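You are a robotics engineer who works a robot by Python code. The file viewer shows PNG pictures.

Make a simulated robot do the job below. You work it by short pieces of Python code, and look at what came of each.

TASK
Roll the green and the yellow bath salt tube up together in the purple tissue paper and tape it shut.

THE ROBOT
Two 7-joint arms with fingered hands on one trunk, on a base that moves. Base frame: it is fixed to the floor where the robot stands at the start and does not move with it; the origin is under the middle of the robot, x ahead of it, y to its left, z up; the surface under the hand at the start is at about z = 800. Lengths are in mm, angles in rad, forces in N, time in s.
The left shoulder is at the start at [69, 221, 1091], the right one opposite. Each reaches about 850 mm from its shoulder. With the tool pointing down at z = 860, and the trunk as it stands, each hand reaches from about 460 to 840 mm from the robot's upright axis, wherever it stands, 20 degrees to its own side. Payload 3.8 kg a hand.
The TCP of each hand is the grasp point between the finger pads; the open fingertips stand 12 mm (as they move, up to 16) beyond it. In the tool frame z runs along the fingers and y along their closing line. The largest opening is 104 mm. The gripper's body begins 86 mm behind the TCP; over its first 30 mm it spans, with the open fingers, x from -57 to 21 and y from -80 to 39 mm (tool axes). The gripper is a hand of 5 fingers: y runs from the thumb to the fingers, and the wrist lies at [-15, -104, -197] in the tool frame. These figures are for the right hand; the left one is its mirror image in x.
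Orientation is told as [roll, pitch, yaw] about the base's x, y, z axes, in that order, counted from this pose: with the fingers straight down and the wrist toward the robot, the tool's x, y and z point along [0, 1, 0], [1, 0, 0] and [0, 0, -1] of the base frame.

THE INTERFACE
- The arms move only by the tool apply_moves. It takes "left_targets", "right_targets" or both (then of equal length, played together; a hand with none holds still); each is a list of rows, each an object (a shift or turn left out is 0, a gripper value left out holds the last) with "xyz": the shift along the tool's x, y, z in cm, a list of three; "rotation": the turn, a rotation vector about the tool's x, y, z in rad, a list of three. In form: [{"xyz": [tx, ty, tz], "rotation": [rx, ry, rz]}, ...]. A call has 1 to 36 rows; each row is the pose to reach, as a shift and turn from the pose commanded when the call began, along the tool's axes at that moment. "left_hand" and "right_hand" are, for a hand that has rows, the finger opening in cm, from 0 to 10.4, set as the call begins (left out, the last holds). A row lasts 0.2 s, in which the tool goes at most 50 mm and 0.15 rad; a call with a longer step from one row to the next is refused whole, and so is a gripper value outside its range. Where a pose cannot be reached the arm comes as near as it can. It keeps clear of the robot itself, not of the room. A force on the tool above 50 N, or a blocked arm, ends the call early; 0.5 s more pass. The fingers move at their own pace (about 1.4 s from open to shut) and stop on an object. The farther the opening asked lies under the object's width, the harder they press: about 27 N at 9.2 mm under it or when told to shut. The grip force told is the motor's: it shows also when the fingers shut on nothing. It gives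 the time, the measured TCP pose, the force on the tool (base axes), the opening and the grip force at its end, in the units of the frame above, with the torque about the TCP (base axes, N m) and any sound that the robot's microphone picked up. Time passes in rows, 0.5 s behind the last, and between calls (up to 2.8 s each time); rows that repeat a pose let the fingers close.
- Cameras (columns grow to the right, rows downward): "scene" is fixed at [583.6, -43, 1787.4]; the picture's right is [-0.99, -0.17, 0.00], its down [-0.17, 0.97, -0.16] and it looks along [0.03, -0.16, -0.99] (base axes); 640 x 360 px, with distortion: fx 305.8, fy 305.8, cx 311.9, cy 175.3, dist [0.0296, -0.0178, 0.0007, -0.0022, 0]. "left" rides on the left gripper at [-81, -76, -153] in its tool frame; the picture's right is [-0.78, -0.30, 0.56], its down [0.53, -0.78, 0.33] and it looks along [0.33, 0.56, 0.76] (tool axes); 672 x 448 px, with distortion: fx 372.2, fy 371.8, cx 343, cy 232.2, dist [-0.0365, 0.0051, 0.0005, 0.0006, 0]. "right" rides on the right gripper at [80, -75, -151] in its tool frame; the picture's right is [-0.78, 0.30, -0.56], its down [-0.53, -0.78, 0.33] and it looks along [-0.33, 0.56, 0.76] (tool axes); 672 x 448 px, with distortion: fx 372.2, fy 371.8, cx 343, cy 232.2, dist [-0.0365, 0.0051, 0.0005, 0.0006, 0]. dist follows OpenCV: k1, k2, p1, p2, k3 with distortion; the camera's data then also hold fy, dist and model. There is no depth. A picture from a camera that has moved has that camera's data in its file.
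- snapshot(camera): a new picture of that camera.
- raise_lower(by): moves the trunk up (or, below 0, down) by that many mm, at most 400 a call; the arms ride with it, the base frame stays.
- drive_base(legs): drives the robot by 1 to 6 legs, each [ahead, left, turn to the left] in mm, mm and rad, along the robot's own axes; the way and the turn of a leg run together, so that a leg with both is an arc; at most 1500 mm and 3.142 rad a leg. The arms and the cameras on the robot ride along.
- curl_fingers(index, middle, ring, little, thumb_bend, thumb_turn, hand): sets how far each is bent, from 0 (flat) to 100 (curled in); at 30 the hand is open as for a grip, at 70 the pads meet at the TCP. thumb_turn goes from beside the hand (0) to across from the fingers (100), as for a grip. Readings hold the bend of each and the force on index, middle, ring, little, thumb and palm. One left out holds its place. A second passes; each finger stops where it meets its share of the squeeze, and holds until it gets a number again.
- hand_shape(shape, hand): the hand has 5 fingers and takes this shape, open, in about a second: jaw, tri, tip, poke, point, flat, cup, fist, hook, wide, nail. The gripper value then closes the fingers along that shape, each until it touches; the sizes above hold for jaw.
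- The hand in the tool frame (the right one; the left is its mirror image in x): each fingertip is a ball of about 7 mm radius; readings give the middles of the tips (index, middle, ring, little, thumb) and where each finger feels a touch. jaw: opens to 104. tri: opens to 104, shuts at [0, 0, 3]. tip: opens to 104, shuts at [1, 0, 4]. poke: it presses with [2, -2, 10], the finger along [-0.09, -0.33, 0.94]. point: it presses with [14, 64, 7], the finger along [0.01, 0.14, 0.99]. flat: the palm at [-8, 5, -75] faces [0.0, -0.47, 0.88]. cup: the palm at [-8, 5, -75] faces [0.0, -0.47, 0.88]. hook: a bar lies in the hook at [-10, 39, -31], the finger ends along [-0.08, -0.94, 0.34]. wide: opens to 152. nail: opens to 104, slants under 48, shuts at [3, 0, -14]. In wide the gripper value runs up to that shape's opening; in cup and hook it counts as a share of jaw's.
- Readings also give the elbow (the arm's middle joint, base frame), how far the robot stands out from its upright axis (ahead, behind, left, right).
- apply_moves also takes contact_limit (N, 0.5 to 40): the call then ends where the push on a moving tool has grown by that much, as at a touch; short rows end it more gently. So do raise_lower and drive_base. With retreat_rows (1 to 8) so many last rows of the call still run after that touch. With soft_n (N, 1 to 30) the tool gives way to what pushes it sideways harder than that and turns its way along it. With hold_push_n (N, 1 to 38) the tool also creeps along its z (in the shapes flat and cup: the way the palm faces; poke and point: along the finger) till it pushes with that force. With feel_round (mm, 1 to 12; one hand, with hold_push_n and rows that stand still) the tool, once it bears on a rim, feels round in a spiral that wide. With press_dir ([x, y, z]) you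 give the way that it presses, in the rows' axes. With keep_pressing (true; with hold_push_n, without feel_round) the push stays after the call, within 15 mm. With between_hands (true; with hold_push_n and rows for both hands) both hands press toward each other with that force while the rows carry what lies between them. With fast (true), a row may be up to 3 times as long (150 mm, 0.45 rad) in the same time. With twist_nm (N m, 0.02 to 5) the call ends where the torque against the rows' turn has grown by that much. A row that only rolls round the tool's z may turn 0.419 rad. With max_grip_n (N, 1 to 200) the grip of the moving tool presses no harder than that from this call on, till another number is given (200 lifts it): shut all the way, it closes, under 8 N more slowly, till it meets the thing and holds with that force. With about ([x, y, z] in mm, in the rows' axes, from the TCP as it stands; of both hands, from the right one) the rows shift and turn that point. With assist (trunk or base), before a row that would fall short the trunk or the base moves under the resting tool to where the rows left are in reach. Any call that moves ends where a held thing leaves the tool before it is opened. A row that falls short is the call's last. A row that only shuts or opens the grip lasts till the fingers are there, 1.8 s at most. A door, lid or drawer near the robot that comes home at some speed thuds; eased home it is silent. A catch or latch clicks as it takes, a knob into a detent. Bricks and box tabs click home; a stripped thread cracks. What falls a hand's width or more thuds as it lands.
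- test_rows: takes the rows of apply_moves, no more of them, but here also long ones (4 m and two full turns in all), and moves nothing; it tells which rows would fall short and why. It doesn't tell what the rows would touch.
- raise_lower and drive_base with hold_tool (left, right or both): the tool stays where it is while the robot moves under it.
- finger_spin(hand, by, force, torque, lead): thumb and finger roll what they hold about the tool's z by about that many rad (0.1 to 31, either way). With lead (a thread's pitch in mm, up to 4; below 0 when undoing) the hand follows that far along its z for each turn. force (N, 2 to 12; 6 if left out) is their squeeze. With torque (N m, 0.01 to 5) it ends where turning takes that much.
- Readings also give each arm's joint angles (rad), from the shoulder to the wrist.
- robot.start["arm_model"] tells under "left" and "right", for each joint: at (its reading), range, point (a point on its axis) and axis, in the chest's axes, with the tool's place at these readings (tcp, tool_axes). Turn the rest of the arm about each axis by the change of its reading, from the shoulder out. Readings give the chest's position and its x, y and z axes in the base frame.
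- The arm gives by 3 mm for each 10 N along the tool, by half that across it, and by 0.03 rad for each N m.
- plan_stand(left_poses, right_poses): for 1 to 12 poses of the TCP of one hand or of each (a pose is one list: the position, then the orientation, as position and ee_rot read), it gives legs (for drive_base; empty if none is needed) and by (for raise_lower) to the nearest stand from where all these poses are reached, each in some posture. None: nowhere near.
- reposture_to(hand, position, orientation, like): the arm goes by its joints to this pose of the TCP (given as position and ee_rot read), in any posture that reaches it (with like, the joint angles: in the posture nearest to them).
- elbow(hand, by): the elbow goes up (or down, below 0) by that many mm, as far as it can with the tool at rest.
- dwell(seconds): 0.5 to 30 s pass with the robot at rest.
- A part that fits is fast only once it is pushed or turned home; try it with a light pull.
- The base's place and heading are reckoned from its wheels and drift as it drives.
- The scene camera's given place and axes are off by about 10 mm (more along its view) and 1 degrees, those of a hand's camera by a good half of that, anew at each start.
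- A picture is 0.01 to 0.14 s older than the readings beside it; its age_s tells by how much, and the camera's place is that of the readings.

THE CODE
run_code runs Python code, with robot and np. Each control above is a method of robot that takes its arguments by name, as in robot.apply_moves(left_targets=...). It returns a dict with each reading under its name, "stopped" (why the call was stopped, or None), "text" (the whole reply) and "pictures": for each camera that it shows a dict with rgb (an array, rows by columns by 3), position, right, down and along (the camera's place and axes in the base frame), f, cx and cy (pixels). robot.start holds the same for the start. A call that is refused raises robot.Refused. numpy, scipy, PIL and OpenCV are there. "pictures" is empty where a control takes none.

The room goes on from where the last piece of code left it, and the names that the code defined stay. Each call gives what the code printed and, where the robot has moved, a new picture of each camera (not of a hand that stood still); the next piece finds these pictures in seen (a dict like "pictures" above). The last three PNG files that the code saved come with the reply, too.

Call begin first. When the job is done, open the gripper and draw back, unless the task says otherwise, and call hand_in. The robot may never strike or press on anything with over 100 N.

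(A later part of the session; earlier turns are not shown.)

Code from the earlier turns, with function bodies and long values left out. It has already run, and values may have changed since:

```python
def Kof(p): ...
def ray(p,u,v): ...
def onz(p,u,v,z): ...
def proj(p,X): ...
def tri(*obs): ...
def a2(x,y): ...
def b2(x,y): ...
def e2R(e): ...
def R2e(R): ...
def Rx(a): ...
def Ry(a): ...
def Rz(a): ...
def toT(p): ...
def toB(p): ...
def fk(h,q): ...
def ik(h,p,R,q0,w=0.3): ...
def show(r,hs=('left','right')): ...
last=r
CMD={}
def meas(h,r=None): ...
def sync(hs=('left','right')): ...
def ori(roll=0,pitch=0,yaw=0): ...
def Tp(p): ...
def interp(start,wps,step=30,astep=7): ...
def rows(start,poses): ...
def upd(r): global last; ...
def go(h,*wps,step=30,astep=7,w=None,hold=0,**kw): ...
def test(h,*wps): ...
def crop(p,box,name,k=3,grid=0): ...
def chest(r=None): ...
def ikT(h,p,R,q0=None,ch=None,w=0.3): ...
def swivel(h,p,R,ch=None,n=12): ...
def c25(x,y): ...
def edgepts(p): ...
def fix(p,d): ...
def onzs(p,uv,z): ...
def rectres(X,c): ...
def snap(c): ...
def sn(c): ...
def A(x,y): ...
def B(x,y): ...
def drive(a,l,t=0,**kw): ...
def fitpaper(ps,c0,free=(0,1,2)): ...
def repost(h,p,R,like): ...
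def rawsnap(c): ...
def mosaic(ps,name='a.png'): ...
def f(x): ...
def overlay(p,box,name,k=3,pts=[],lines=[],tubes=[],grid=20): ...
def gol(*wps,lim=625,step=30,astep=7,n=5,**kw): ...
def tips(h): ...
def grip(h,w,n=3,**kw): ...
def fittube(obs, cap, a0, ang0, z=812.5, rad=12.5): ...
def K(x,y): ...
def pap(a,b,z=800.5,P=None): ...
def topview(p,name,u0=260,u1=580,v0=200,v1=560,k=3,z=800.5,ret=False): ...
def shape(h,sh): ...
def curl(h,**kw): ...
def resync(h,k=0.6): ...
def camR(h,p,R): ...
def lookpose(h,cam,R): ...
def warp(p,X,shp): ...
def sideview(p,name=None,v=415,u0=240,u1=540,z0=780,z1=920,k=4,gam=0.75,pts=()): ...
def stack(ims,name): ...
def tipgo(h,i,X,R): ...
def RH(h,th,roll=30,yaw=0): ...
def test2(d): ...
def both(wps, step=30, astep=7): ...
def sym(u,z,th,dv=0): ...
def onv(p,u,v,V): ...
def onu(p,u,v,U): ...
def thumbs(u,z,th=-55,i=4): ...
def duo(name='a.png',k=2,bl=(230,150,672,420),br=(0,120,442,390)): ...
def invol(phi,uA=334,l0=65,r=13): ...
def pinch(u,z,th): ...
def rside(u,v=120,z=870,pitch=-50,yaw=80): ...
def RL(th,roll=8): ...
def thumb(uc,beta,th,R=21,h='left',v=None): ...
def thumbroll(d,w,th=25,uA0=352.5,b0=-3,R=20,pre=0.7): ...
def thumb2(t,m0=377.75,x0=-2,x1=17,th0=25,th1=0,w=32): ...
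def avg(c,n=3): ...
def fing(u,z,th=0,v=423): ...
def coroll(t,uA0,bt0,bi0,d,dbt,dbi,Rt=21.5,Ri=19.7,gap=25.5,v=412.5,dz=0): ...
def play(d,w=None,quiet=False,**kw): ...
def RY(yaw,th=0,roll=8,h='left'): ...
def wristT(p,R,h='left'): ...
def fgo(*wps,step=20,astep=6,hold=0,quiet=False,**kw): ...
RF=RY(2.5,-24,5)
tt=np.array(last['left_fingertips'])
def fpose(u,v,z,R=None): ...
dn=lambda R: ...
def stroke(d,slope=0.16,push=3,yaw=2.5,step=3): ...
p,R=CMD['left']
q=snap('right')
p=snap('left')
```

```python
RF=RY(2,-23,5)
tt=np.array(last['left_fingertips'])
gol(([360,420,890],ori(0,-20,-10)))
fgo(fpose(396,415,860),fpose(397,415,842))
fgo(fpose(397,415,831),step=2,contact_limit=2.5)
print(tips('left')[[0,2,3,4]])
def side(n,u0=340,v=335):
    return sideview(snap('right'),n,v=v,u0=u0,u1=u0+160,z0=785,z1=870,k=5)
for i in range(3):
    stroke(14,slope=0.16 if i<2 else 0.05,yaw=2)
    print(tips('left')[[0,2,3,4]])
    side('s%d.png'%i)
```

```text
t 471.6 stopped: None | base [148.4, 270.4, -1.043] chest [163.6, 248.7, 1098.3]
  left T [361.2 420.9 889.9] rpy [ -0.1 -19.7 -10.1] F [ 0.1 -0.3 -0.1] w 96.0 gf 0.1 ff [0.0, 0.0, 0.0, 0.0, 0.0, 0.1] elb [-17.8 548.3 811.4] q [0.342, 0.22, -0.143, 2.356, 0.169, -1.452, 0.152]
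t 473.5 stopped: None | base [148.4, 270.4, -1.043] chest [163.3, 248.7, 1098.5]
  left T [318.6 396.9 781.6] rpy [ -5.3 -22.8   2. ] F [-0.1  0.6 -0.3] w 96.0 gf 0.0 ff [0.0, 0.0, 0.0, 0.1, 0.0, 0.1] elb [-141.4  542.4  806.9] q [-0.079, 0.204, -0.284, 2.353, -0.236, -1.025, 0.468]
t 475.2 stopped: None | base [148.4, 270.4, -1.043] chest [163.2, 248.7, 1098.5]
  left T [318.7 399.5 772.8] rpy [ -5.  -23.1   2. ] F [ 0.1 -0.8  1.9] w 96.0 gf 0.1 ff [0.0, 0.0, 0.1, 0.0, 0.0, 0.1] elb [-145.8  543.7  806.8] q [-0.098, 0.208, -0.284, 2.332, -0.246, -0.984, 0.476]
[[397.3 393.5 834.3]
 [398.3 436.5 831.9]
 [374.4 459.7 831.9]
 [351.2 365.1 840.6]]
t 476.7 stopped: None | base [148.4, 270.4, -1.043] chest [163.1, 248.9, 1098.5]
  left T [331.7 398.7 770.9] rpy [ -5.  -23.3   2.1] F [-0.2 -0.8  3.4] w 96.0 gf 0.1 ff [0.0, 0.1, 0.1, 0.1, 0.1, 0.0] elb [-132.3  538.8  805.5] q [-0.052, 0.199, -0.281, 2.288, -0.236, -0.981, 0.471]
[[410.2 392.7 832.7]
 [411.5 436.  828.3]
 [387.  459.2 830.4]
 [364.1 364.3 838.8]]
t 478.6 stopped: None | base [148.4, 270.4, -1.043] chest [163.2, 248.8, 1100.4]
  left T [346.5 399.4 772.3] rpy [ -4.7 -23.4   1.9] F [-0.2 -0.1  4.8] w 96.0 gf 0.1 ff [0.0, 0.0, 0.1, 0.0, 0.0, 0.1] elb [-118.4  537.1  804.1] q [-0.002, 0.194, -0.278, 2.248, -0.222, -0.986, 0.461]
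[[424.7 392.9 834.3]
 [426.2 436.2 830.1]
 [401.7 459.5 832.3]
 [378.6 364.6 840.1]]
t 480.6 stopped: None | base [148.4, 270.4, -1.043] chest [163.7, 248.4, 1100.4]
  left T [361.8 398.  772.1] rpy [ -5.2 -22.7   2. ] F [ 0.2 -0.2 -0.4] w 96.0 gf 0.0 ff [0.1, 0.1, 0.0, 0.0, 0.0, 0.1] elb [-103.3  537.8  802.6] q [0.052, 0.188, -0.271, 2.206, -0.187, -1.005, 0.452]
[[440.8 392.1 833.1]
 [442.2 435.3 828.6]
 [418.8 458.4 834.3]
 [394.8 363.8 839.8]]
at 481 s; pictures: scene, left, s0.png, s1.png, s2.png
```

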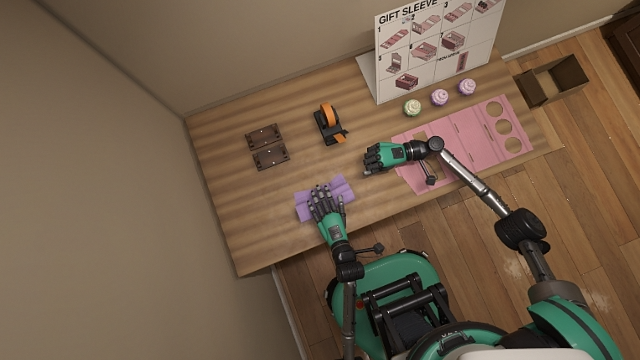

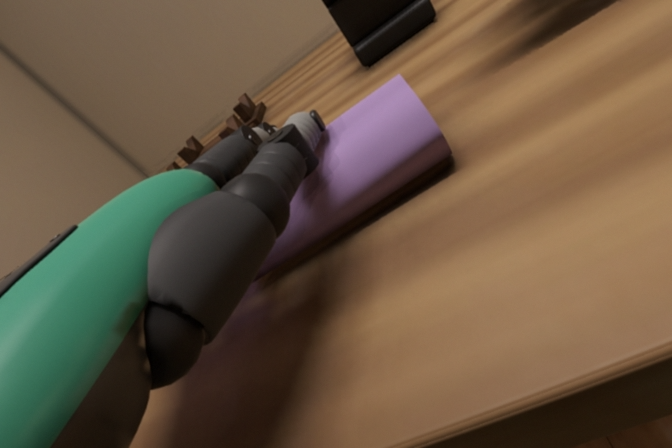

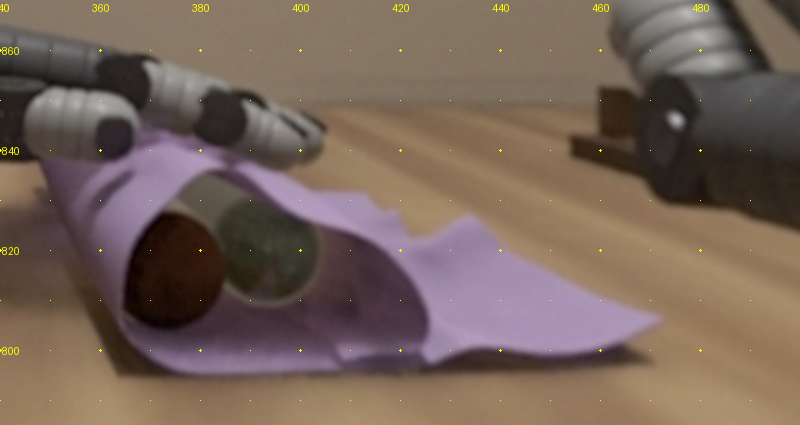

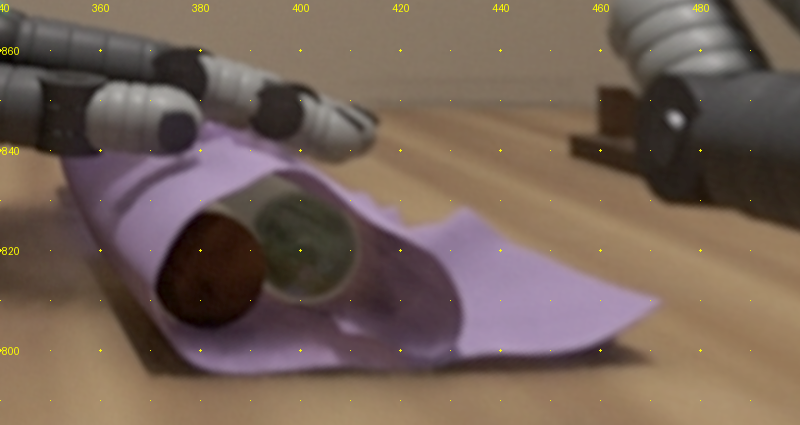

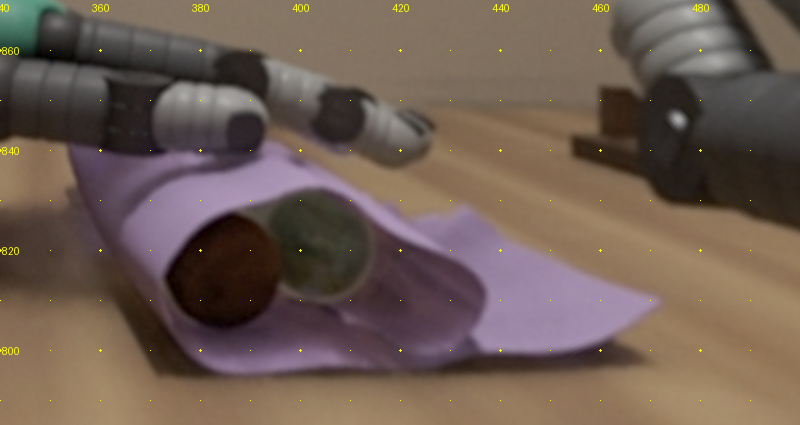

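```python
p,R=CMD['left']
fgo((p+[0,0,12],R),step=3)
fgo((p+[0,0,60],R))
gol(([440,500,930],ori(0,-5,-50)))
side('s0.png')
p=snap('left'); topview(p,'t2.png',u0=320,u1=500,v0=290,v1=530,k=4,z=812); print(p['position'])
```

```text
t 482.4 stopped: None | base [148.4, 270.4, -1.043] chest [163.7, 248.4, 1100.4]
  left T [360.6 399.7 783.2] rpy [ -5.2 -22.7   2. ] F [ 0.2 -0.4  0. ] w 96.0 gf 0.1 ff [0.1, 0.0, 0.0, 0.0, 0.1, 0.1] elb [-97.1 542.5 803.6] q [0.075, 0.209, -0.279, 2.231, -0.173, -1.045, 0.466]
t 483.5 stopped: None | base [148.4, 270.4, -1.043] chest [163.7, 248.4, 1100.4]
  left T [360.2 398.6 832. ] rpy [ -5.3 -22.7   2. ] F [-0.4 -1.1 -0.6] w 96.0 gf 0.1 ff [0.1, 0.1, 0.0, 0.0, 0.0, 0.1] elb [-74.2 536.  801. ] q [0.161, 0.194, -0.276, 2.311, -0.136, -1.208, 0.426]
elbow tucked [ 57.3 540.5 839.1]
t 486.9 stopped: None | base [148.4, 270.4, -1.043] chest [163.1, 248.4, 1099.8]
  left T [439.9 500.7 930.4] rpy [ -0.1  -4.8 -49.9] F [ 0.4 -0.5 -0.4] w 96.0 gf 0.1 ff [0.1, 0.1, 0.0, 0.1, 0.1, 0.0] elb [123.6 582.3 906.8] q [0.942, 0.326, 0.059, 1.6, 0.864, -1.815, -0.621]
[ 326.2  508.5 1068.6]
at 487 s; pictures: scene, left, s0.png, t2.png
```

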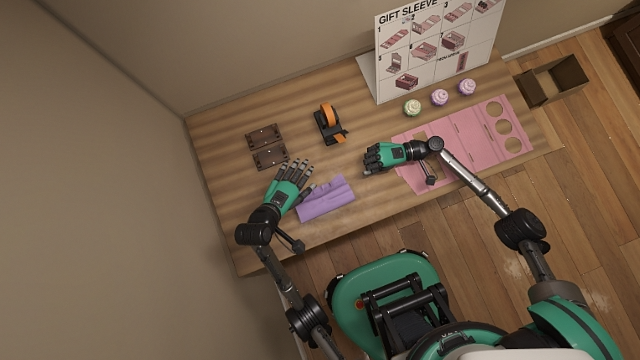

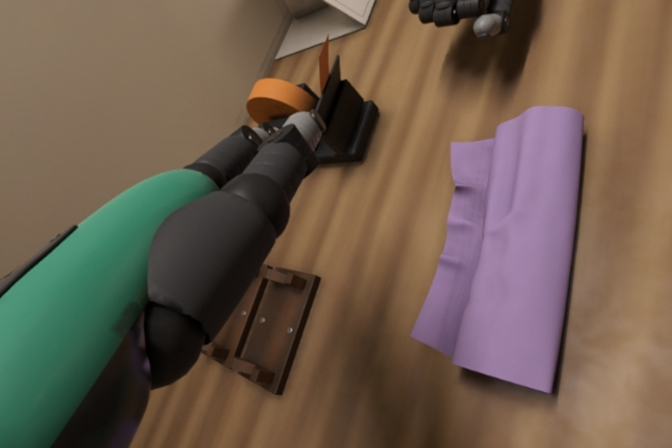

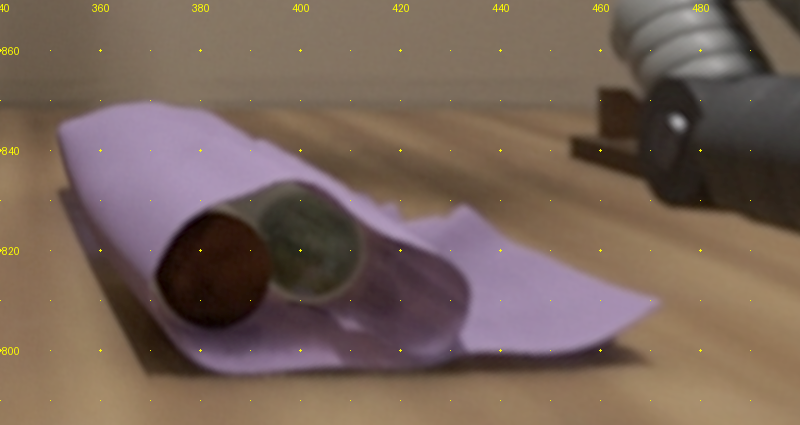

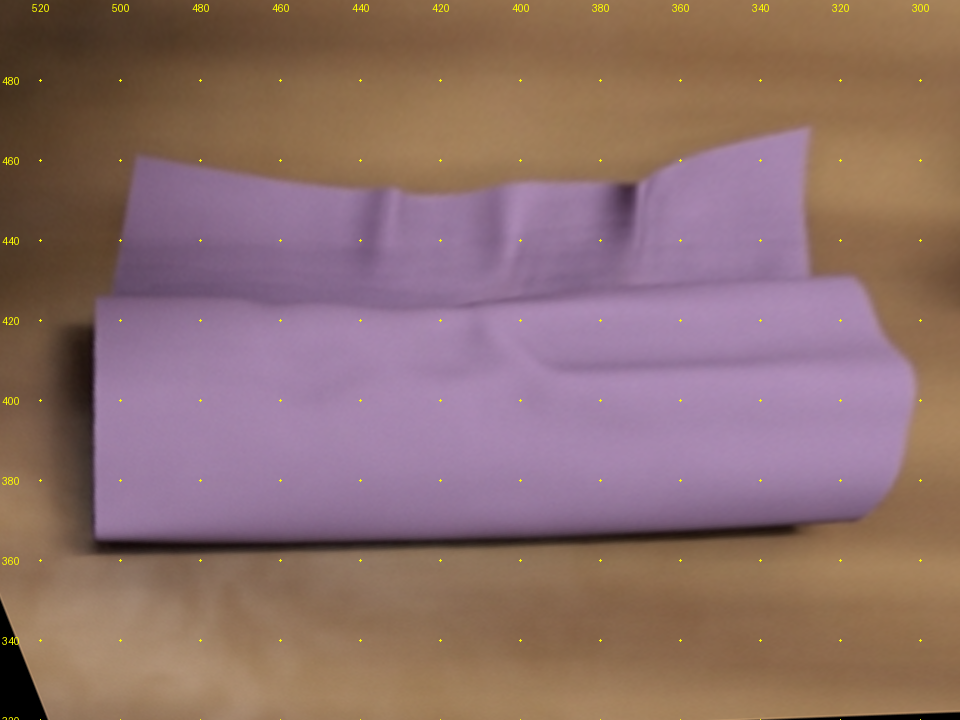

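```python
RF=RY(1.5,-21,4)
tt=np.array(last['left_fingertips'])
gol(([380,420,890],ori(0,-20,-10)))
def setdown(uB,v=415,z=832):
    fgo(fpose(uB+6,v,856),fpose(uB+7,v,844),quiet=True)
    fgo(fpose(uB+7,v,z),step=2,contact_limit=3,quiet=True)
    print('down',last['left_contact_force'],tips('left')[[0,2,3,4]].round(0).tolist())
def liftoff(h=30):
    p,R=CMD['left']
    fgo((p+[0,0,10],R),step=3,quiet=True)
    fgo((p+[0,0,h],R),quiet=True)
setdown(406,z=831.5)
for i in range(2):
    stroke(22,slope=0.17,yaw=1.5,push=4)
    print(tips('left')[[0,2,3,4]].round(0).tolist())
    side('s%d.png'%i,u0=350)
```

```text
t 489.5 stopped: None | base [148.4, 270.4, -1.043] chest [164.4, 248.2, 1099.0]
  left T [378.8 420.5 890.9] rpy [  0.1 -20.1 -10. ] F [ 0.4 -0.1  0.7] w 96.0 gf 0.0 ff [0.0, 0.0, 0.1, 0.0, 0.1, 0.0] elb [ -6.9 547.8 813.1] q [0.384, 0.223, -0.147, 2.293, 0.176, -1.426, 0.15]
down [0.1, 0.3, 2.1] [[412.0, 394.0, 835.0], [414.0, 439.0, 835.0], [389.0, 461.0, 834.0], [367.0, 366.0, 843.0]]
t 495.3 stopped: None | base [148.4, 270.4, -1.043] chest [162.7, 247.8, 1100.0]
  left T [352.3 403.2 772.6] rpy [ -3.7 -21.5   1.4] F [-0.5  0.8  3.2] w 96.0 gf 0.0 ff [0.0, 0.0, 0.0, 0.0, 0.1, 0.1] elb [-104.9  539.4  803.1] q [0.047, 0.204, -0.279, 2.231, -0.19, -1.049, 0.445]
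[[433.0, 396.0, 832.0], [433.0, 440.0, 827.0], [410.0, 462.0, 831.0], [387.0, 367.0, 839.0]]
t 497.8 stopped: None | base [148.4, 270.4, -1.043] chest [163.0, 249.0, 1099.2]
  left T [373.9 405.2 774.1] rpy [ -3.3 -21.7   1.3] F [0.7 1.2 6.8] w 96.0 gf 0.2 ff [0.1, 0.1, 0.1, 0.4, 0.1, 0.1] elb [-86.9 537.1 802.7] q [0.117, 0.197, -0.272, 2.161, -0.166, -1.044, 0.431]
[[454.0, 397.0, 833.0], [456.0, 441.0, 831.0], [430.0, 463.0, 832.0], [408.0, 369.0, 840.0]]
at 498 s; pictures: scene, left, s0.png, s1.png
```

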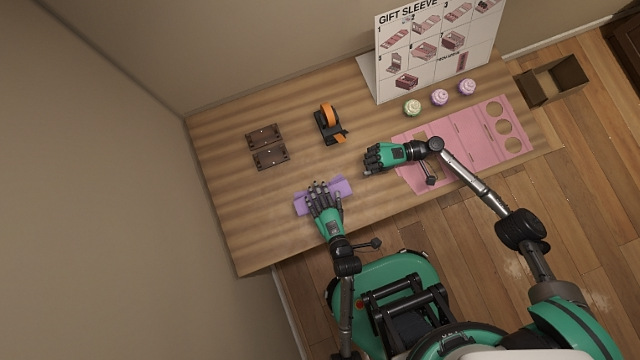

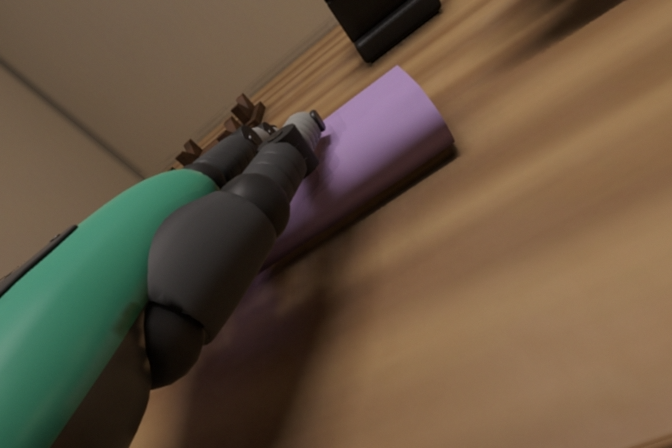

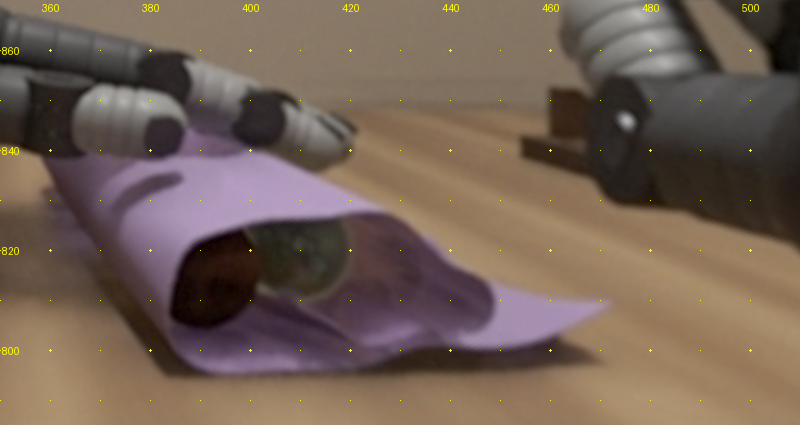

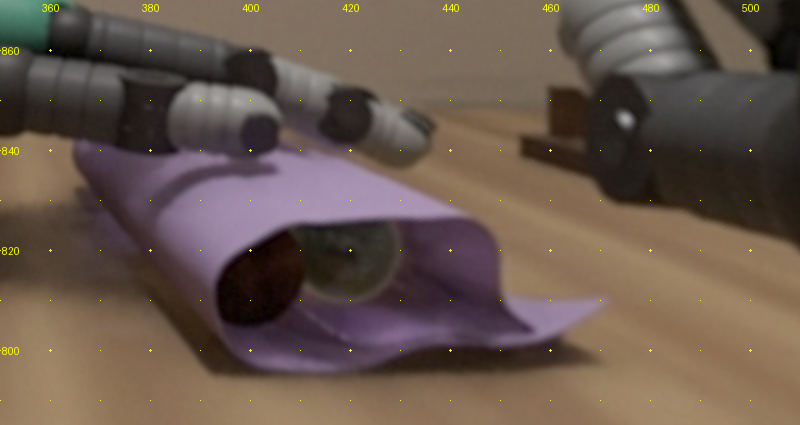

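```python
liftoff(60)
gol(([450,500,930],ori(0,-5,-50)))
side('s0.png',u0=350)
p=snap('left'); topview(p,'t2.png',u0=340,u1=520,v0=290,v1=530,k=4,z=812); print(p['position'])
```

```text
t 503.0 stopped: None | base [148.4, 270.4, -1.043] chest [163.6, 249.1, 1098.8]
  left T [451.3 500.4 924.1] rpy [ -1.   -5.  -49.9] F [-0.2  0.6  0. ] w 96.0 gf 0.0 ff [0.1, 0.1, 0.1, 0.1, 0.0, 0.1] elb [115.1 625.8 929.5] q [0.983, 0.513, -0.138, 1.527, 1.077, -1.646, -0.548]
[ 339.6  510.4 1063.5]
at 503 s; pictures: scene, left, s0.png, t2.png
```

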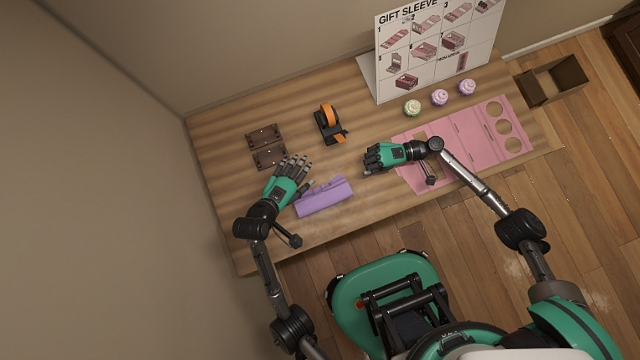

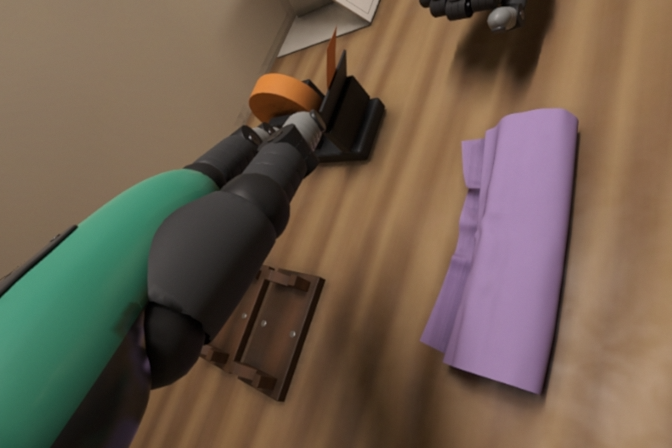

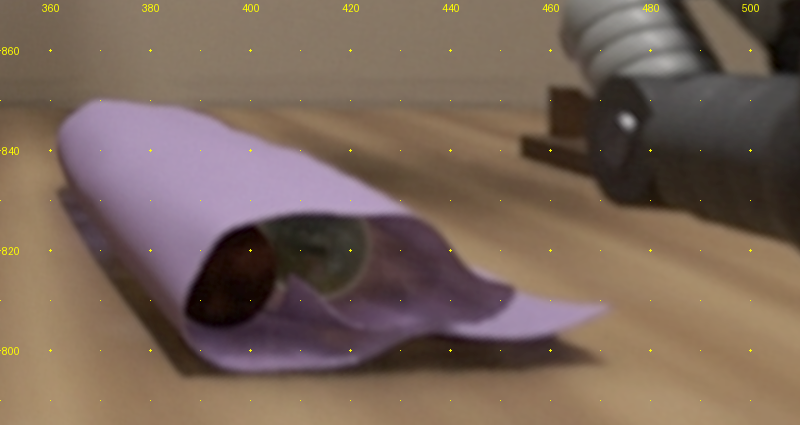

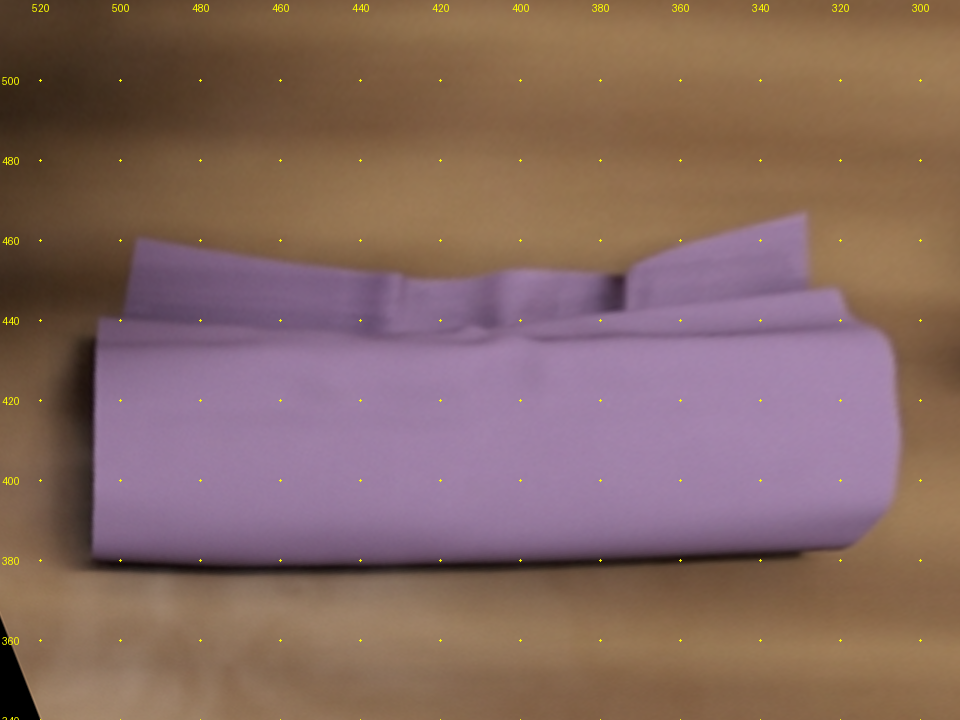

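```python
gol(([395,420,890],ori(0,-20,-10)))
setdown(419.5,z=831.5)
for i in range(2):
    stroke(27,slope=0.1,yaw=1,push=4)
    print(tips('left')[[0,2,3,4]].round(0).tolist())
    side('s%d.png'%i,u0=360)
```

```text
elbow tucked [121.3 585.  912. ]
t 506.1 stopped: None | base [148.4, 270.4, -1.043] chest [163.6, 249.3, 1099.2]
  left T [396.2 419.1 884.7] rpy [ -0.7 -19.7  -9.7] F [-0.2 -0.2  0.1] w 96.0 gf 0.1 ff [0.0, 0.1, 0.0, 0.0, 0.1, 0.1] elb [  4.2 546.2 821.2] q [0.424, 0.229, -0.157, 2.222, 0.192, -1.395, 0.162]
TXT ["stopped in row 7 (left hand): the force on the tool changed by as much as was asked; the commanded pose now lies on the row's line, as far along as the tool got"]
down [0.4, 0.0, 2.3] [[428.0, 392.0, 832.0], [431.0, 436.0, 830.0], [405.0, 458.0, 831.0], [382.0, 364.0, 840.0]]
t 512.4 stopped: None | base [148.4, 270.4, -1.043] chest [163.3, 249.3, 1098.7]
  left T [371.6 399.1 773.9] rpy [ -4.3 -21.    1.7] F [-0.3  0.2  4.4] w 96.0 gf 0.1 ff [0.0, 0.0, 0.0, 0.2, 0.0, 0.1] elb [-83.2 537.8 802.7] q [0.124, 0.202, -0.284, 2.166, -0.159, -1.063, 0.452]
[[452.0, 392.0, 832.0], [453.0, 435.0, 826.0], [430.0, 458.0, 833.0], [407.0, 364.0, 840.0]]
t 515.4 stopped: None | base [148.4, 270.4, -1.043] chest [163.4, 249.1, 1098.7]
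  left T [398.3 400.6 772.2] rpy [ -4.3 -20.7   1.5] F [ 1.4 -0.4  3. ] w 96.0 gf 0.1 ff [0.0, 0.1, 0.0, 0.0, 0.1, 0.1] elb [-56.3 536.4 803. ] q [0.211, 0.19, -0.278, 2.072, -0.126, -1.056, 0.436]
[[479.0, 394.0, 830.0], [481.0, 437.0, 825.0], [456.0, 460.0, 830.0], [433.0, 365.0, 838.0]]
at 516 s; pictures: scene, left, s0.png, s1.png
```

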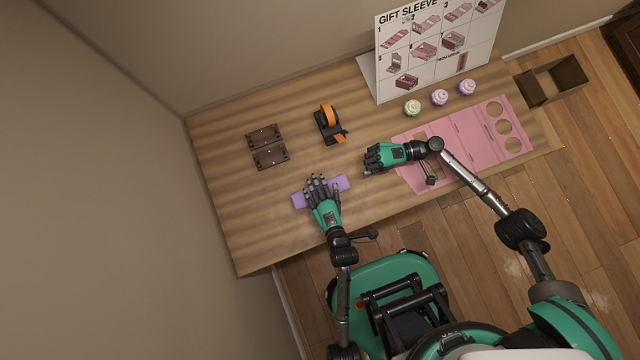

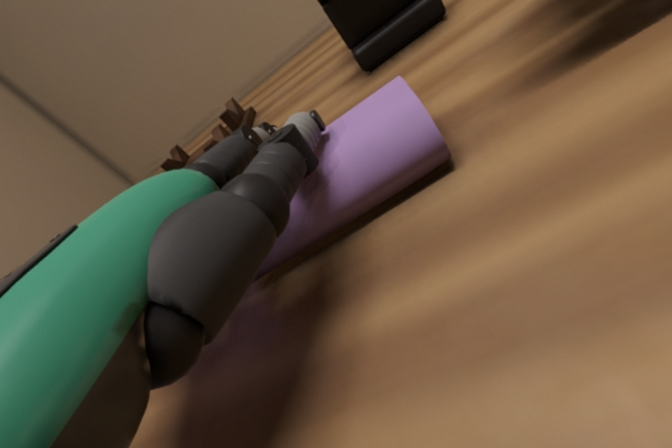

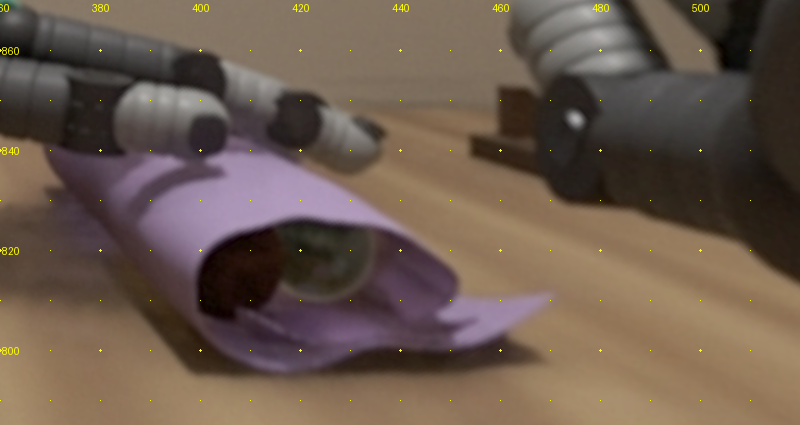

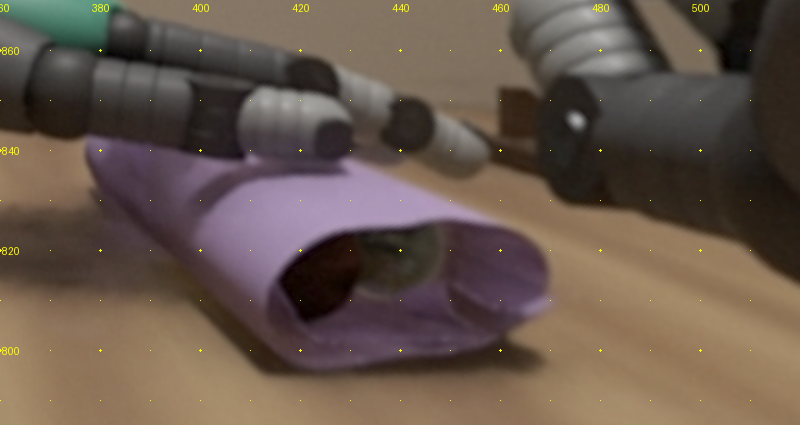

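```python
liftoff(60)
gol(([455,480,935],ori(0,-5,-45)))
shape('left','jaw')
side('s0.png',u0=360)
p=snap('left'); topview(p,'t2.png',u0=360,u1=540,v0=290,v1=530,k=4,z=814); print(p['position'])
```

```text
t 520.1 stopped: None | base [148.4, 270.4, -1.043] chest [163.8, 248.7, 1099.0]
  left T [457.9 478.8 931.9] rpy [ -0.6  -4.8 -45.2] F [-0.9 -0.2  0.3] w 96.0 gf 0.1 ff [0.0, 0.0, 0.1, 0.0, 0.0, 0.1] elb [121.7 610.9 924.2] q [0.99, 0.457, -0.148, 1.573, 0.969, -1.644, -0.436]
left jaw [29.0, 27.0, 25.0, 26.0, 33.0, 94.0] [[-6.2, 60.8, 2.0], [10.8, 64.5, 4.0], [28.6, 67.0, -3.1], [43.8, 59.5, -21.0], [-5.2, -52.9, 3.8]]
[ 344.4  477.7 1072.8]
at 521 s; pictures: scene, left, s0.png, t2.png
```

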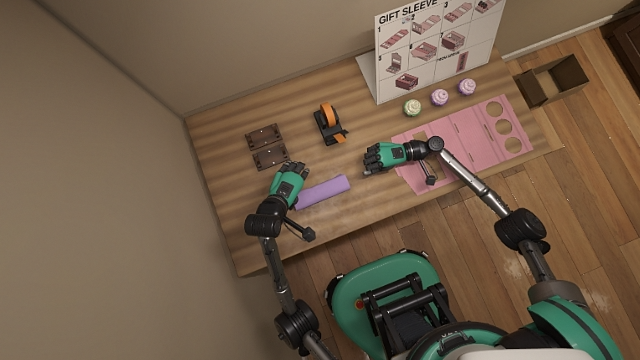

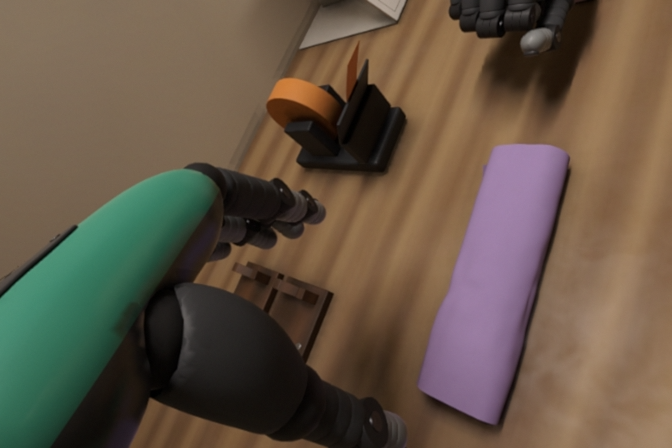

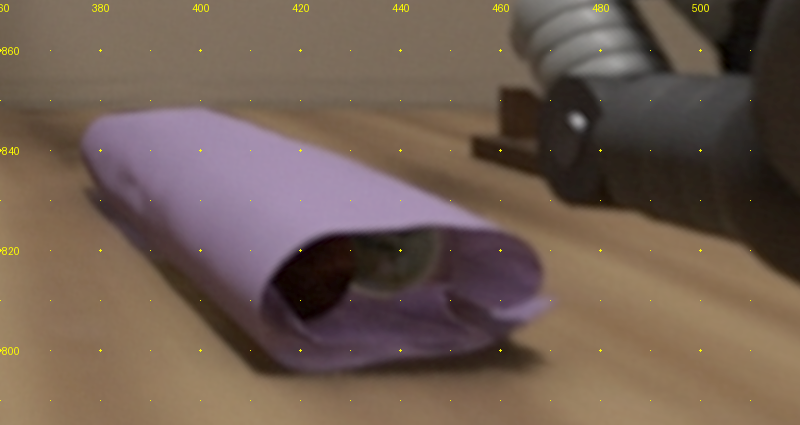

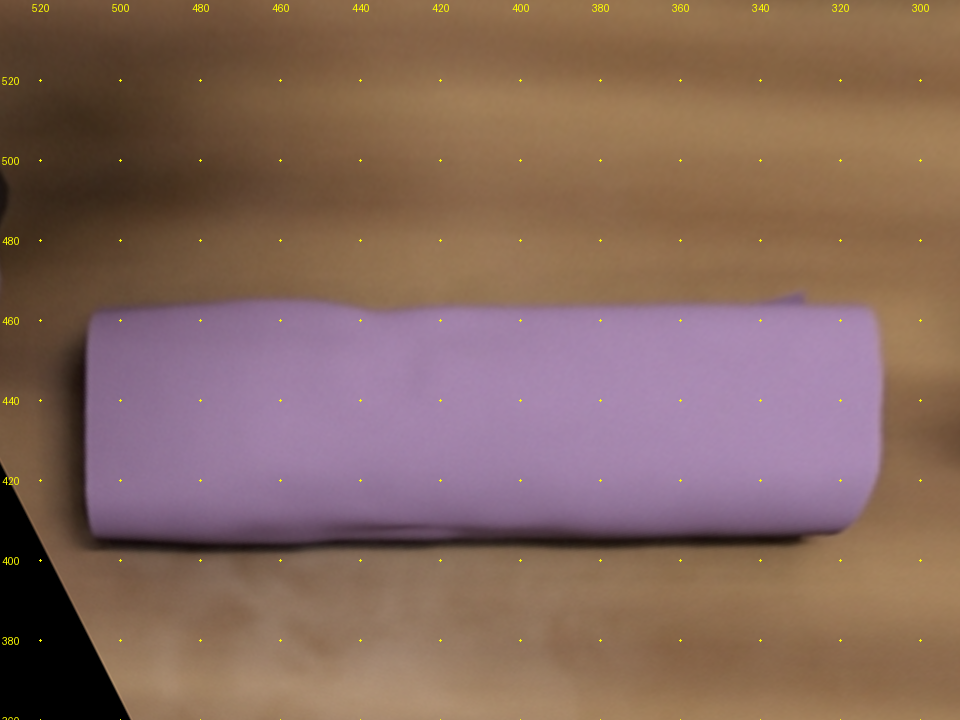

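```python
go('right',([440,190,850],ori(0,-50,80)))
RG=RY(0,0,8)
gol(([432.5,413,880],RG))
grip('left',74)
go('left',([432.5,413,835],RG))
go('left',([432.5,413,820],RG),step=3,contact_limit=3)
print(tips('left'))
for w in (64,58):
    grip('left',w,max_grip_n=3.5)
    print(tips('left')[[0,1,2,4]].round(0).tolist())
side('s0.png',u0=360)
```

```text
t 522.2 stopped: None | base [148.4, 270.4, -1.043] chest [163.3, 249.1, 1099.2]
  right T [438.9 188.7 849.9] rpy [ -0.1 -50.2  80. ] F [-0.1  0.4  0.8] w 0.1 gf 0.1 ff [0.1, 0.0, 0.1, 0.0, 0.1, 0.1] elb [  96.9 -107.9  925. ] q [0.976, 0.606, -0.773, 1.176, 2.426, -1.089, -1.583]
t 524.6 stopped: None | base [148.4, 270.4, -1.043] chest [163.4, 249.0, 1099.2]
  left T [435.1 412.3 879.6] rpy [-8.3  0.3  0.3] F [-0.3 -0.3 -0.3] w 103.2 gf 0.1 ff [0.0, 0.1, 0.0, 0.1, 0.1, 0.0] elb [ 95.1 569.5 878.2] q [0.794, 0.307, -0.291, 1.857, 0.379, -1.663, 0.469]
t 526.6 stopped: None | base [148.4, 270.4, -1.043] chest [163.6, 249.0, 1099.2]
  left T [433.6 412.4 877.5] rpy [-8.1  0.3 -0. ] F [-0.8  0.1 -0.4] w 74.7 gf 0.1 ff [0.0, 0.0, 0.0, 0.0, 0.0, 0.0] elb [ 94.9 563.3 871.5] q [0.792, 0.309, -0.293, 1.861, 0.379, -1.665, 0.469]
t 527.5 stopped: None | base [148.4, 270.4, -1.043] chest [163.6, 249.0, 1099.2]
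  left T [434.9 412.2 834.1] rpy [-8.1  0.3 -0. ] F [ 0.9  0.7 -0.7] w 74.5 gf 0.1 ff [0.1, 0.1, 0.1, 0.0, 0.0, 0.0] elb [ 72.5 570.5 863.4] q [0.702, 0.316, -0.305, 1.836, 0.351, -1.552, 0.463]
t 528.8 stopped: None | base [148.4, 270.4, -1.043] chest [163.6, 249.1, 1099.2]
  left T [434.  413.6 818.1] rpy [-8.1  0.3 -0. ] F [ 0.8 -0.8  0.5] w 74.5 gf 0.1 ff [0.1, 0.0, 0.0, 0.0, 0.0, 0.0] elb [ 64.5 571.9 853.6] q [0.674, 0.319, -0.309, 1.824, 0.342, -1.513, 0.459]
[[477.5 407.1 814.9]
 [478.1 424.3 813.1]
 [479.1 440.9 813.4]
 [476.8 457.1 823.8]
 [389.1 413.  815.5]]
t 529.8 stopped: None | base [148.4, 270.4, -1.043] chest [163.6, 249.0, 1099.2]
  left T [434.1 413.5 818.2] rpy [-8.1  0.3 -0. ] F [0.3 0.2 0.3] w 64.5 gf 0.0 ff [0.1, 0.1, 0.1, 0.0, 0.0, 0.0] elb [ 64.5 571.9 853.6] q [0.674, 0.319, -0.309, 1.826, 0.342, -1.513, 0.459]
[[472.0, 408.0, 814.0], [474.0, 424.0, 812.0], [474.0, 441.0, 814.0], [395.0, 413.0, 816.0]]
t 531.2 stopped: None | base [148.4, 270.4, -1.043] chest [163.6, 249.0, 1099.2]
  left T [434.1 413.5 818.2] rpy [-8.1  0.3 -0. ] F [0.2 0.2 0.6] w 57.7 gf 0.0 ff [0.0, 0.0, 0.0, 0.0, 0.0, 0.1] elb [ 64.5 571.9 853.6] q [0.674, 0.319, -0.309, 1.826, 0.342, -1.513, 0.459]
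[[470.0, 407.0, 815.0], [471.0, 424.0, 812.0], [471.0, 440.0, 814.0], [397.0, 413.0, 815.0]]
at 531 s; pictures: scene, right, left, s0.png
```

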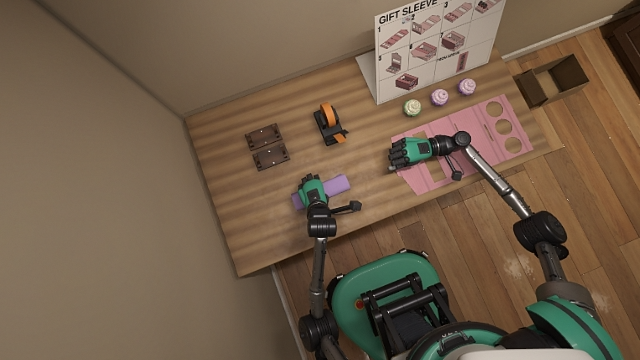

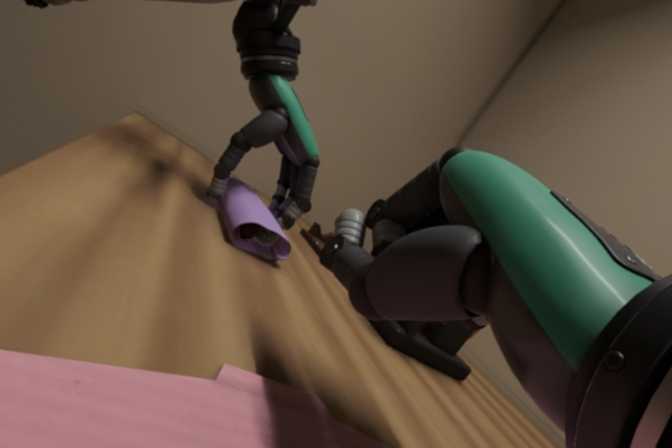

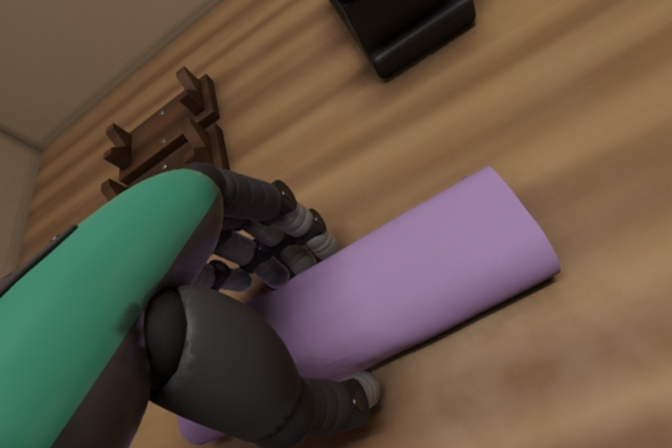

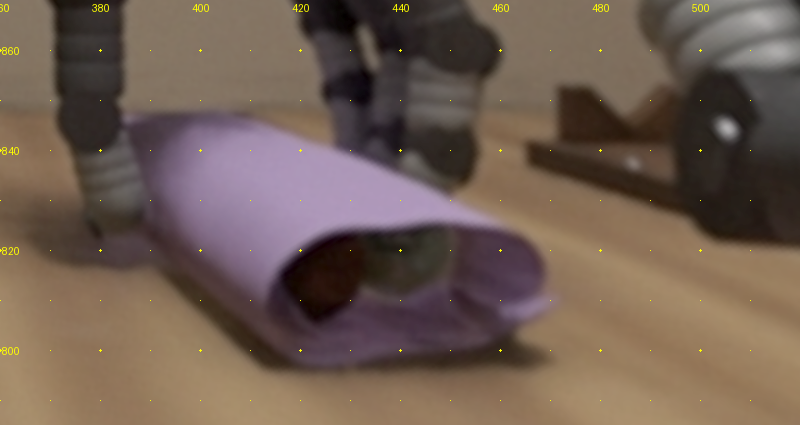

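```python
go('left',([432.5,413,822],RG),quiet=True)
grip('left',53,max_grip_n=3.5)
grip('left',44,max_grip_n=3.5)
print(tips('left')[[0,1,2,4]].round(0).tolist())
side('s0.png',u0=360)
print(test('left',([335,352,821],RG))['text'][:200])
```

```text
t 532.8 stopped: None | base [148.4, 270.4, -1.043] chest [163.6, 249.0, 1099.2]
  left T [434.2 412.8 819. ] rpy [-8.1  0.3 -0. ] F [-0.2  0.1  0.4] w 52.7 gf 0.1 ff [0.1, 0.1, 0.1, 0.0, 0.1, 0.0] elb [ 66.6 570.6 853.4] q [0.677, 0.319, -0.307, 1.829, 0.344, -1.518, 0.459]
t 533.8 stopped: None | base [148.4, 270.4, -1.043] chest [163.6, 249.0, 1099.2]
  left T [434.2 412.8 818.9] rpy [-8.1  0.3 -0. ] F [ 0.2 -1.   0.5] w 49.9 gf 3.2 ff [0.1, 0.0, 0.1, 0.0, 0.1, 0.1] elb [ 66.6 570.6 853.4] q [0.677, 0.319, -0.307, 1.829, 0.344, -1.518, 0.459]
[[467.0, 406.0, 816.0], [465.0, 423.0, 814.0], [464.0, 441.0, 814.0], [400.0, 412.0, 816.0]]
every row is in reach
left fingertips at the last pose, as now bent (base frame): [[486.0, -138.0, 817.0], [500.0, -128.0, 815.0], [514.0, -119.0, 815.0], [528.0, -109.0, 826.0], [457.0, -78.0, 817.0]]
every row is in reach
left fingertips at the last pose, as now bent (base frame): [[486.0, -138.0, 817.0], [500.0, -128.0, 815.0], [514.0, -119.0, 815.0], [528.0, -109.0, 826.0], [457.0, -78.0, 817.0]
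at 534 s; pictures: scene, left, s0.png
```

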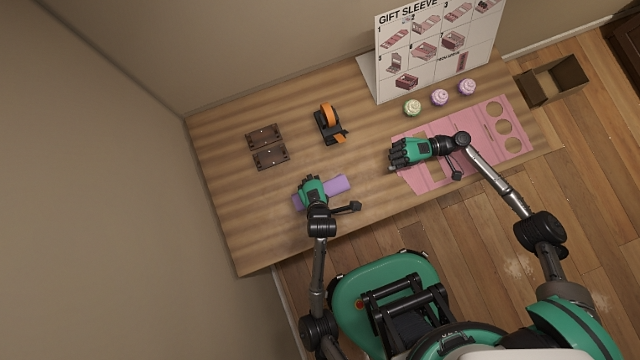

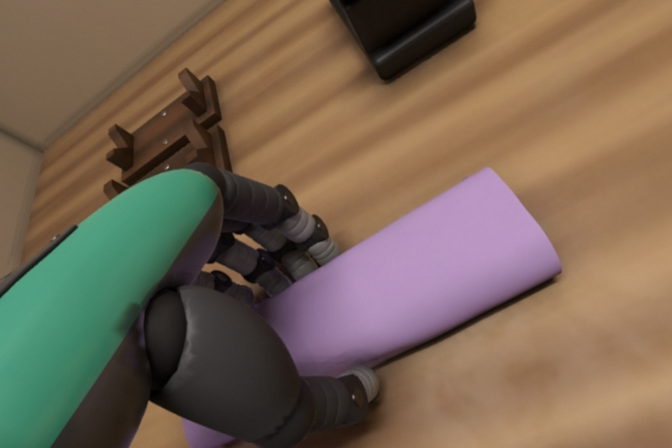

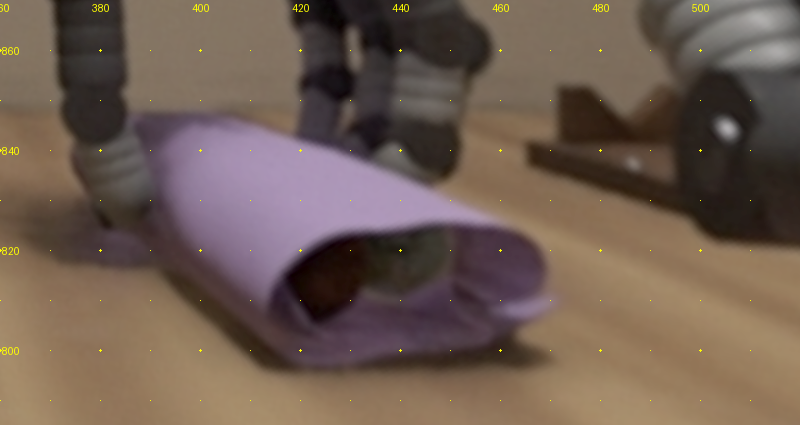

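```python
go('left',([400,393,821.3],RG),step=4)
side('s0.png',u0=320,v=315)
go('left',([336,353,821.3],RG),step=5)
side('s1.png',u0=270,v=275)
```

```text
t 536.1 stopped: None | base [148.4, 270.4, -1.043] chest [163.5, 249.1, 1099.2]
  left T [401.6 393.3 820. ] rpy [-8.3  0.2 -0. ] F [ 0.1 -0.5  0.1] w 49.9 gf 3.5 ff [0.1, 0.0, 0.1, 0.0, 0.2, 0.0] elb [ 49.7 569.1 846.6] q [0.606, 0.314, -0.337, 1.955, 0.3, -1.567, 0.518]
t 539.7 stopped: None | base [148.4, 270.4, -1.043] chest [163.6, 249.0, 1099.2]
  left T [337.4 352.6 820.1] rpy [-8.3  0.4  0.1] F [-0.3  1.1  0.5] w 49.8 gf 4.2 ff [0.0, 0.0, 0.0, 0.1, 0.1, 0.0] elb [ 18.5 561.4 829.2] q [0.49, 0.293, -0.433, 2.169, 0.19, -1.662, 0.632]
at 540 s; pictures: scene, left, s0.png, s1.png
```

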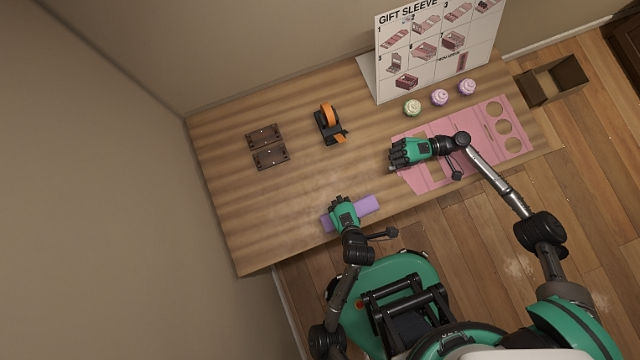

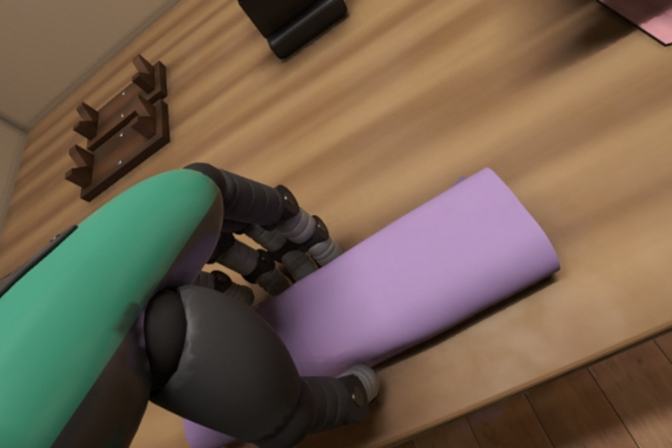

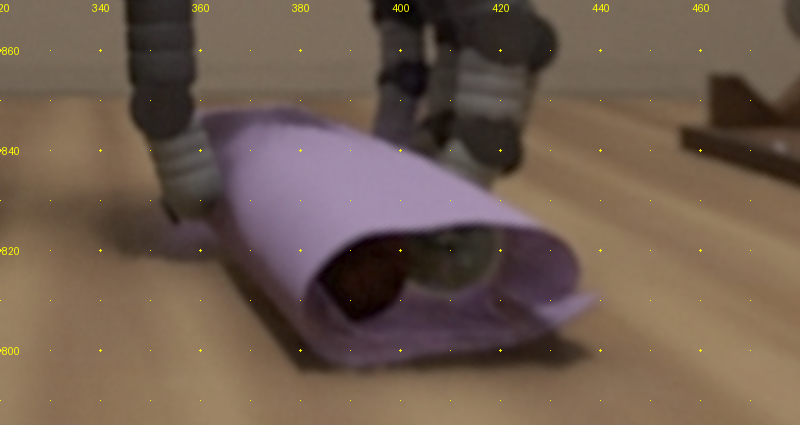

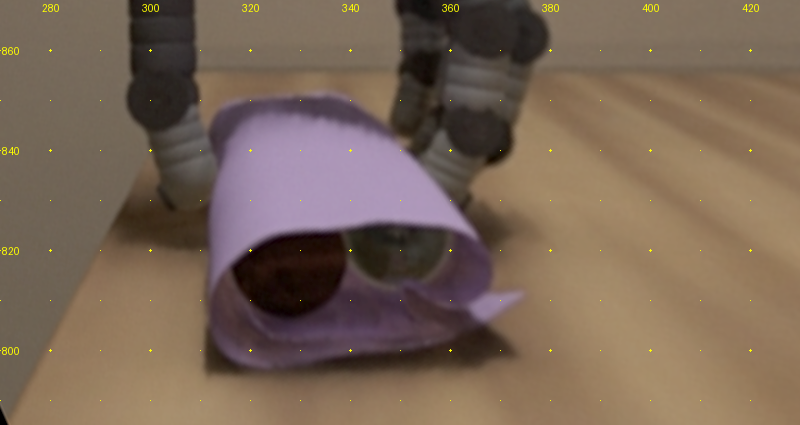

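```python
grip('left',58); grip('left',72)
go('left',([336,353,850],RG),step=8,quiet=True)
go('left',([345,370,910],ori(0,-5,-15)))
p=snap('left'); topview(p,'t2.png',u0=270,u1=450,v0=230,v1=470,k=4,z=814); print(p['position'])
side('s1.png',u0=270,v=275)
shape('left','flat')
tt=np.array(last['left_fingertips']); RF=RY(0,-21,4)
print(test('left',fpose(356,355,900),fpose(356,355,832),fpose(410,355,828))['text'][:300])
```

```text
t 540.9 stopped: None | base [148.4, 270.4, -1.043] chest [163.5, 249.1, 1099.2]
  left T [337.5 352.5 820.4] rpy [-8.1  0.5  0. ] F [ 0.7 -0.5 -0.6] w 57.8 gf 0.0 ff [0.1, 0.0, 0.0, 0.0, 0.0, 0.0] elb [ 18.2 559.8 827.6] q [0.49, 0.293, -0.433, 2.168, 0.192, -1.662, 0.63]
t 542.1 stopped: None | base [148.4, 270.4, -1.043] chest [163.5, 249.1, 1099.2]
  left T [337.5 352.5 820.4] rpy [-8.1  0.5  0. ] F [ 0.3 -0.3  0.5] w 72.0 gf 0.1 ff [0.0, 0.0, 0.1, 0.0, 0.1, 0.0] elb [ 18.2 559.8 827.6] q [0.49, 0.293, -0.433, 2.168, 0.192, -1.662, 0.63]
t 544.4 stopped: None | base [148.4, 270.4, -1.043] chest [163.6, 249.1, 1099.2]
  left T [347.9 370.7 909.1] rpy [ -0.1  -4.8 -15.2] F [ 0.  -0.7 -0.1] w 72.0 gf 0.1 ff [0.1, 0.0, 0.0, 0.0, 0.0, 0.0] elb [ 70.2 572.3 857.8] q [0.7, 0.339, -0.375, 2.22, 0.384, -1.789, 0.374]
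[ 250.4  311.5 1048.8]
left flat [2.0, 5.0, 5.0, 5.0, 33.0, 19.0] [[-10.9, 94.0, -21.7], [11.0, 100.4, -12.6], [31.8, 91.3, -18.1], [53.3, 72.1, -32.3], [-46.7, 53.0, -45.7]]
every row is in reach
left fingertips at the last pose, as now bent (base frame): [[498.0, -181.0, 830.0], [521.0, -178.0, 823.0], [535.0, -159.0, 823.0], [543.0, -128.0, 827.0], [445.0, -157.0, 840.0]]
every row is in reach
left fingertips at the last pose, as now bent (base frame): [[498.0, -181.0, 830.0], [521.0, -178.0, 823.0], [535.0, -159.0, 823.0], [543.0, -128.0, 827.0], [445.0, -157.0, 840.0]]
at 545 s; pictures: scene, left, t2.png, s1.png
```

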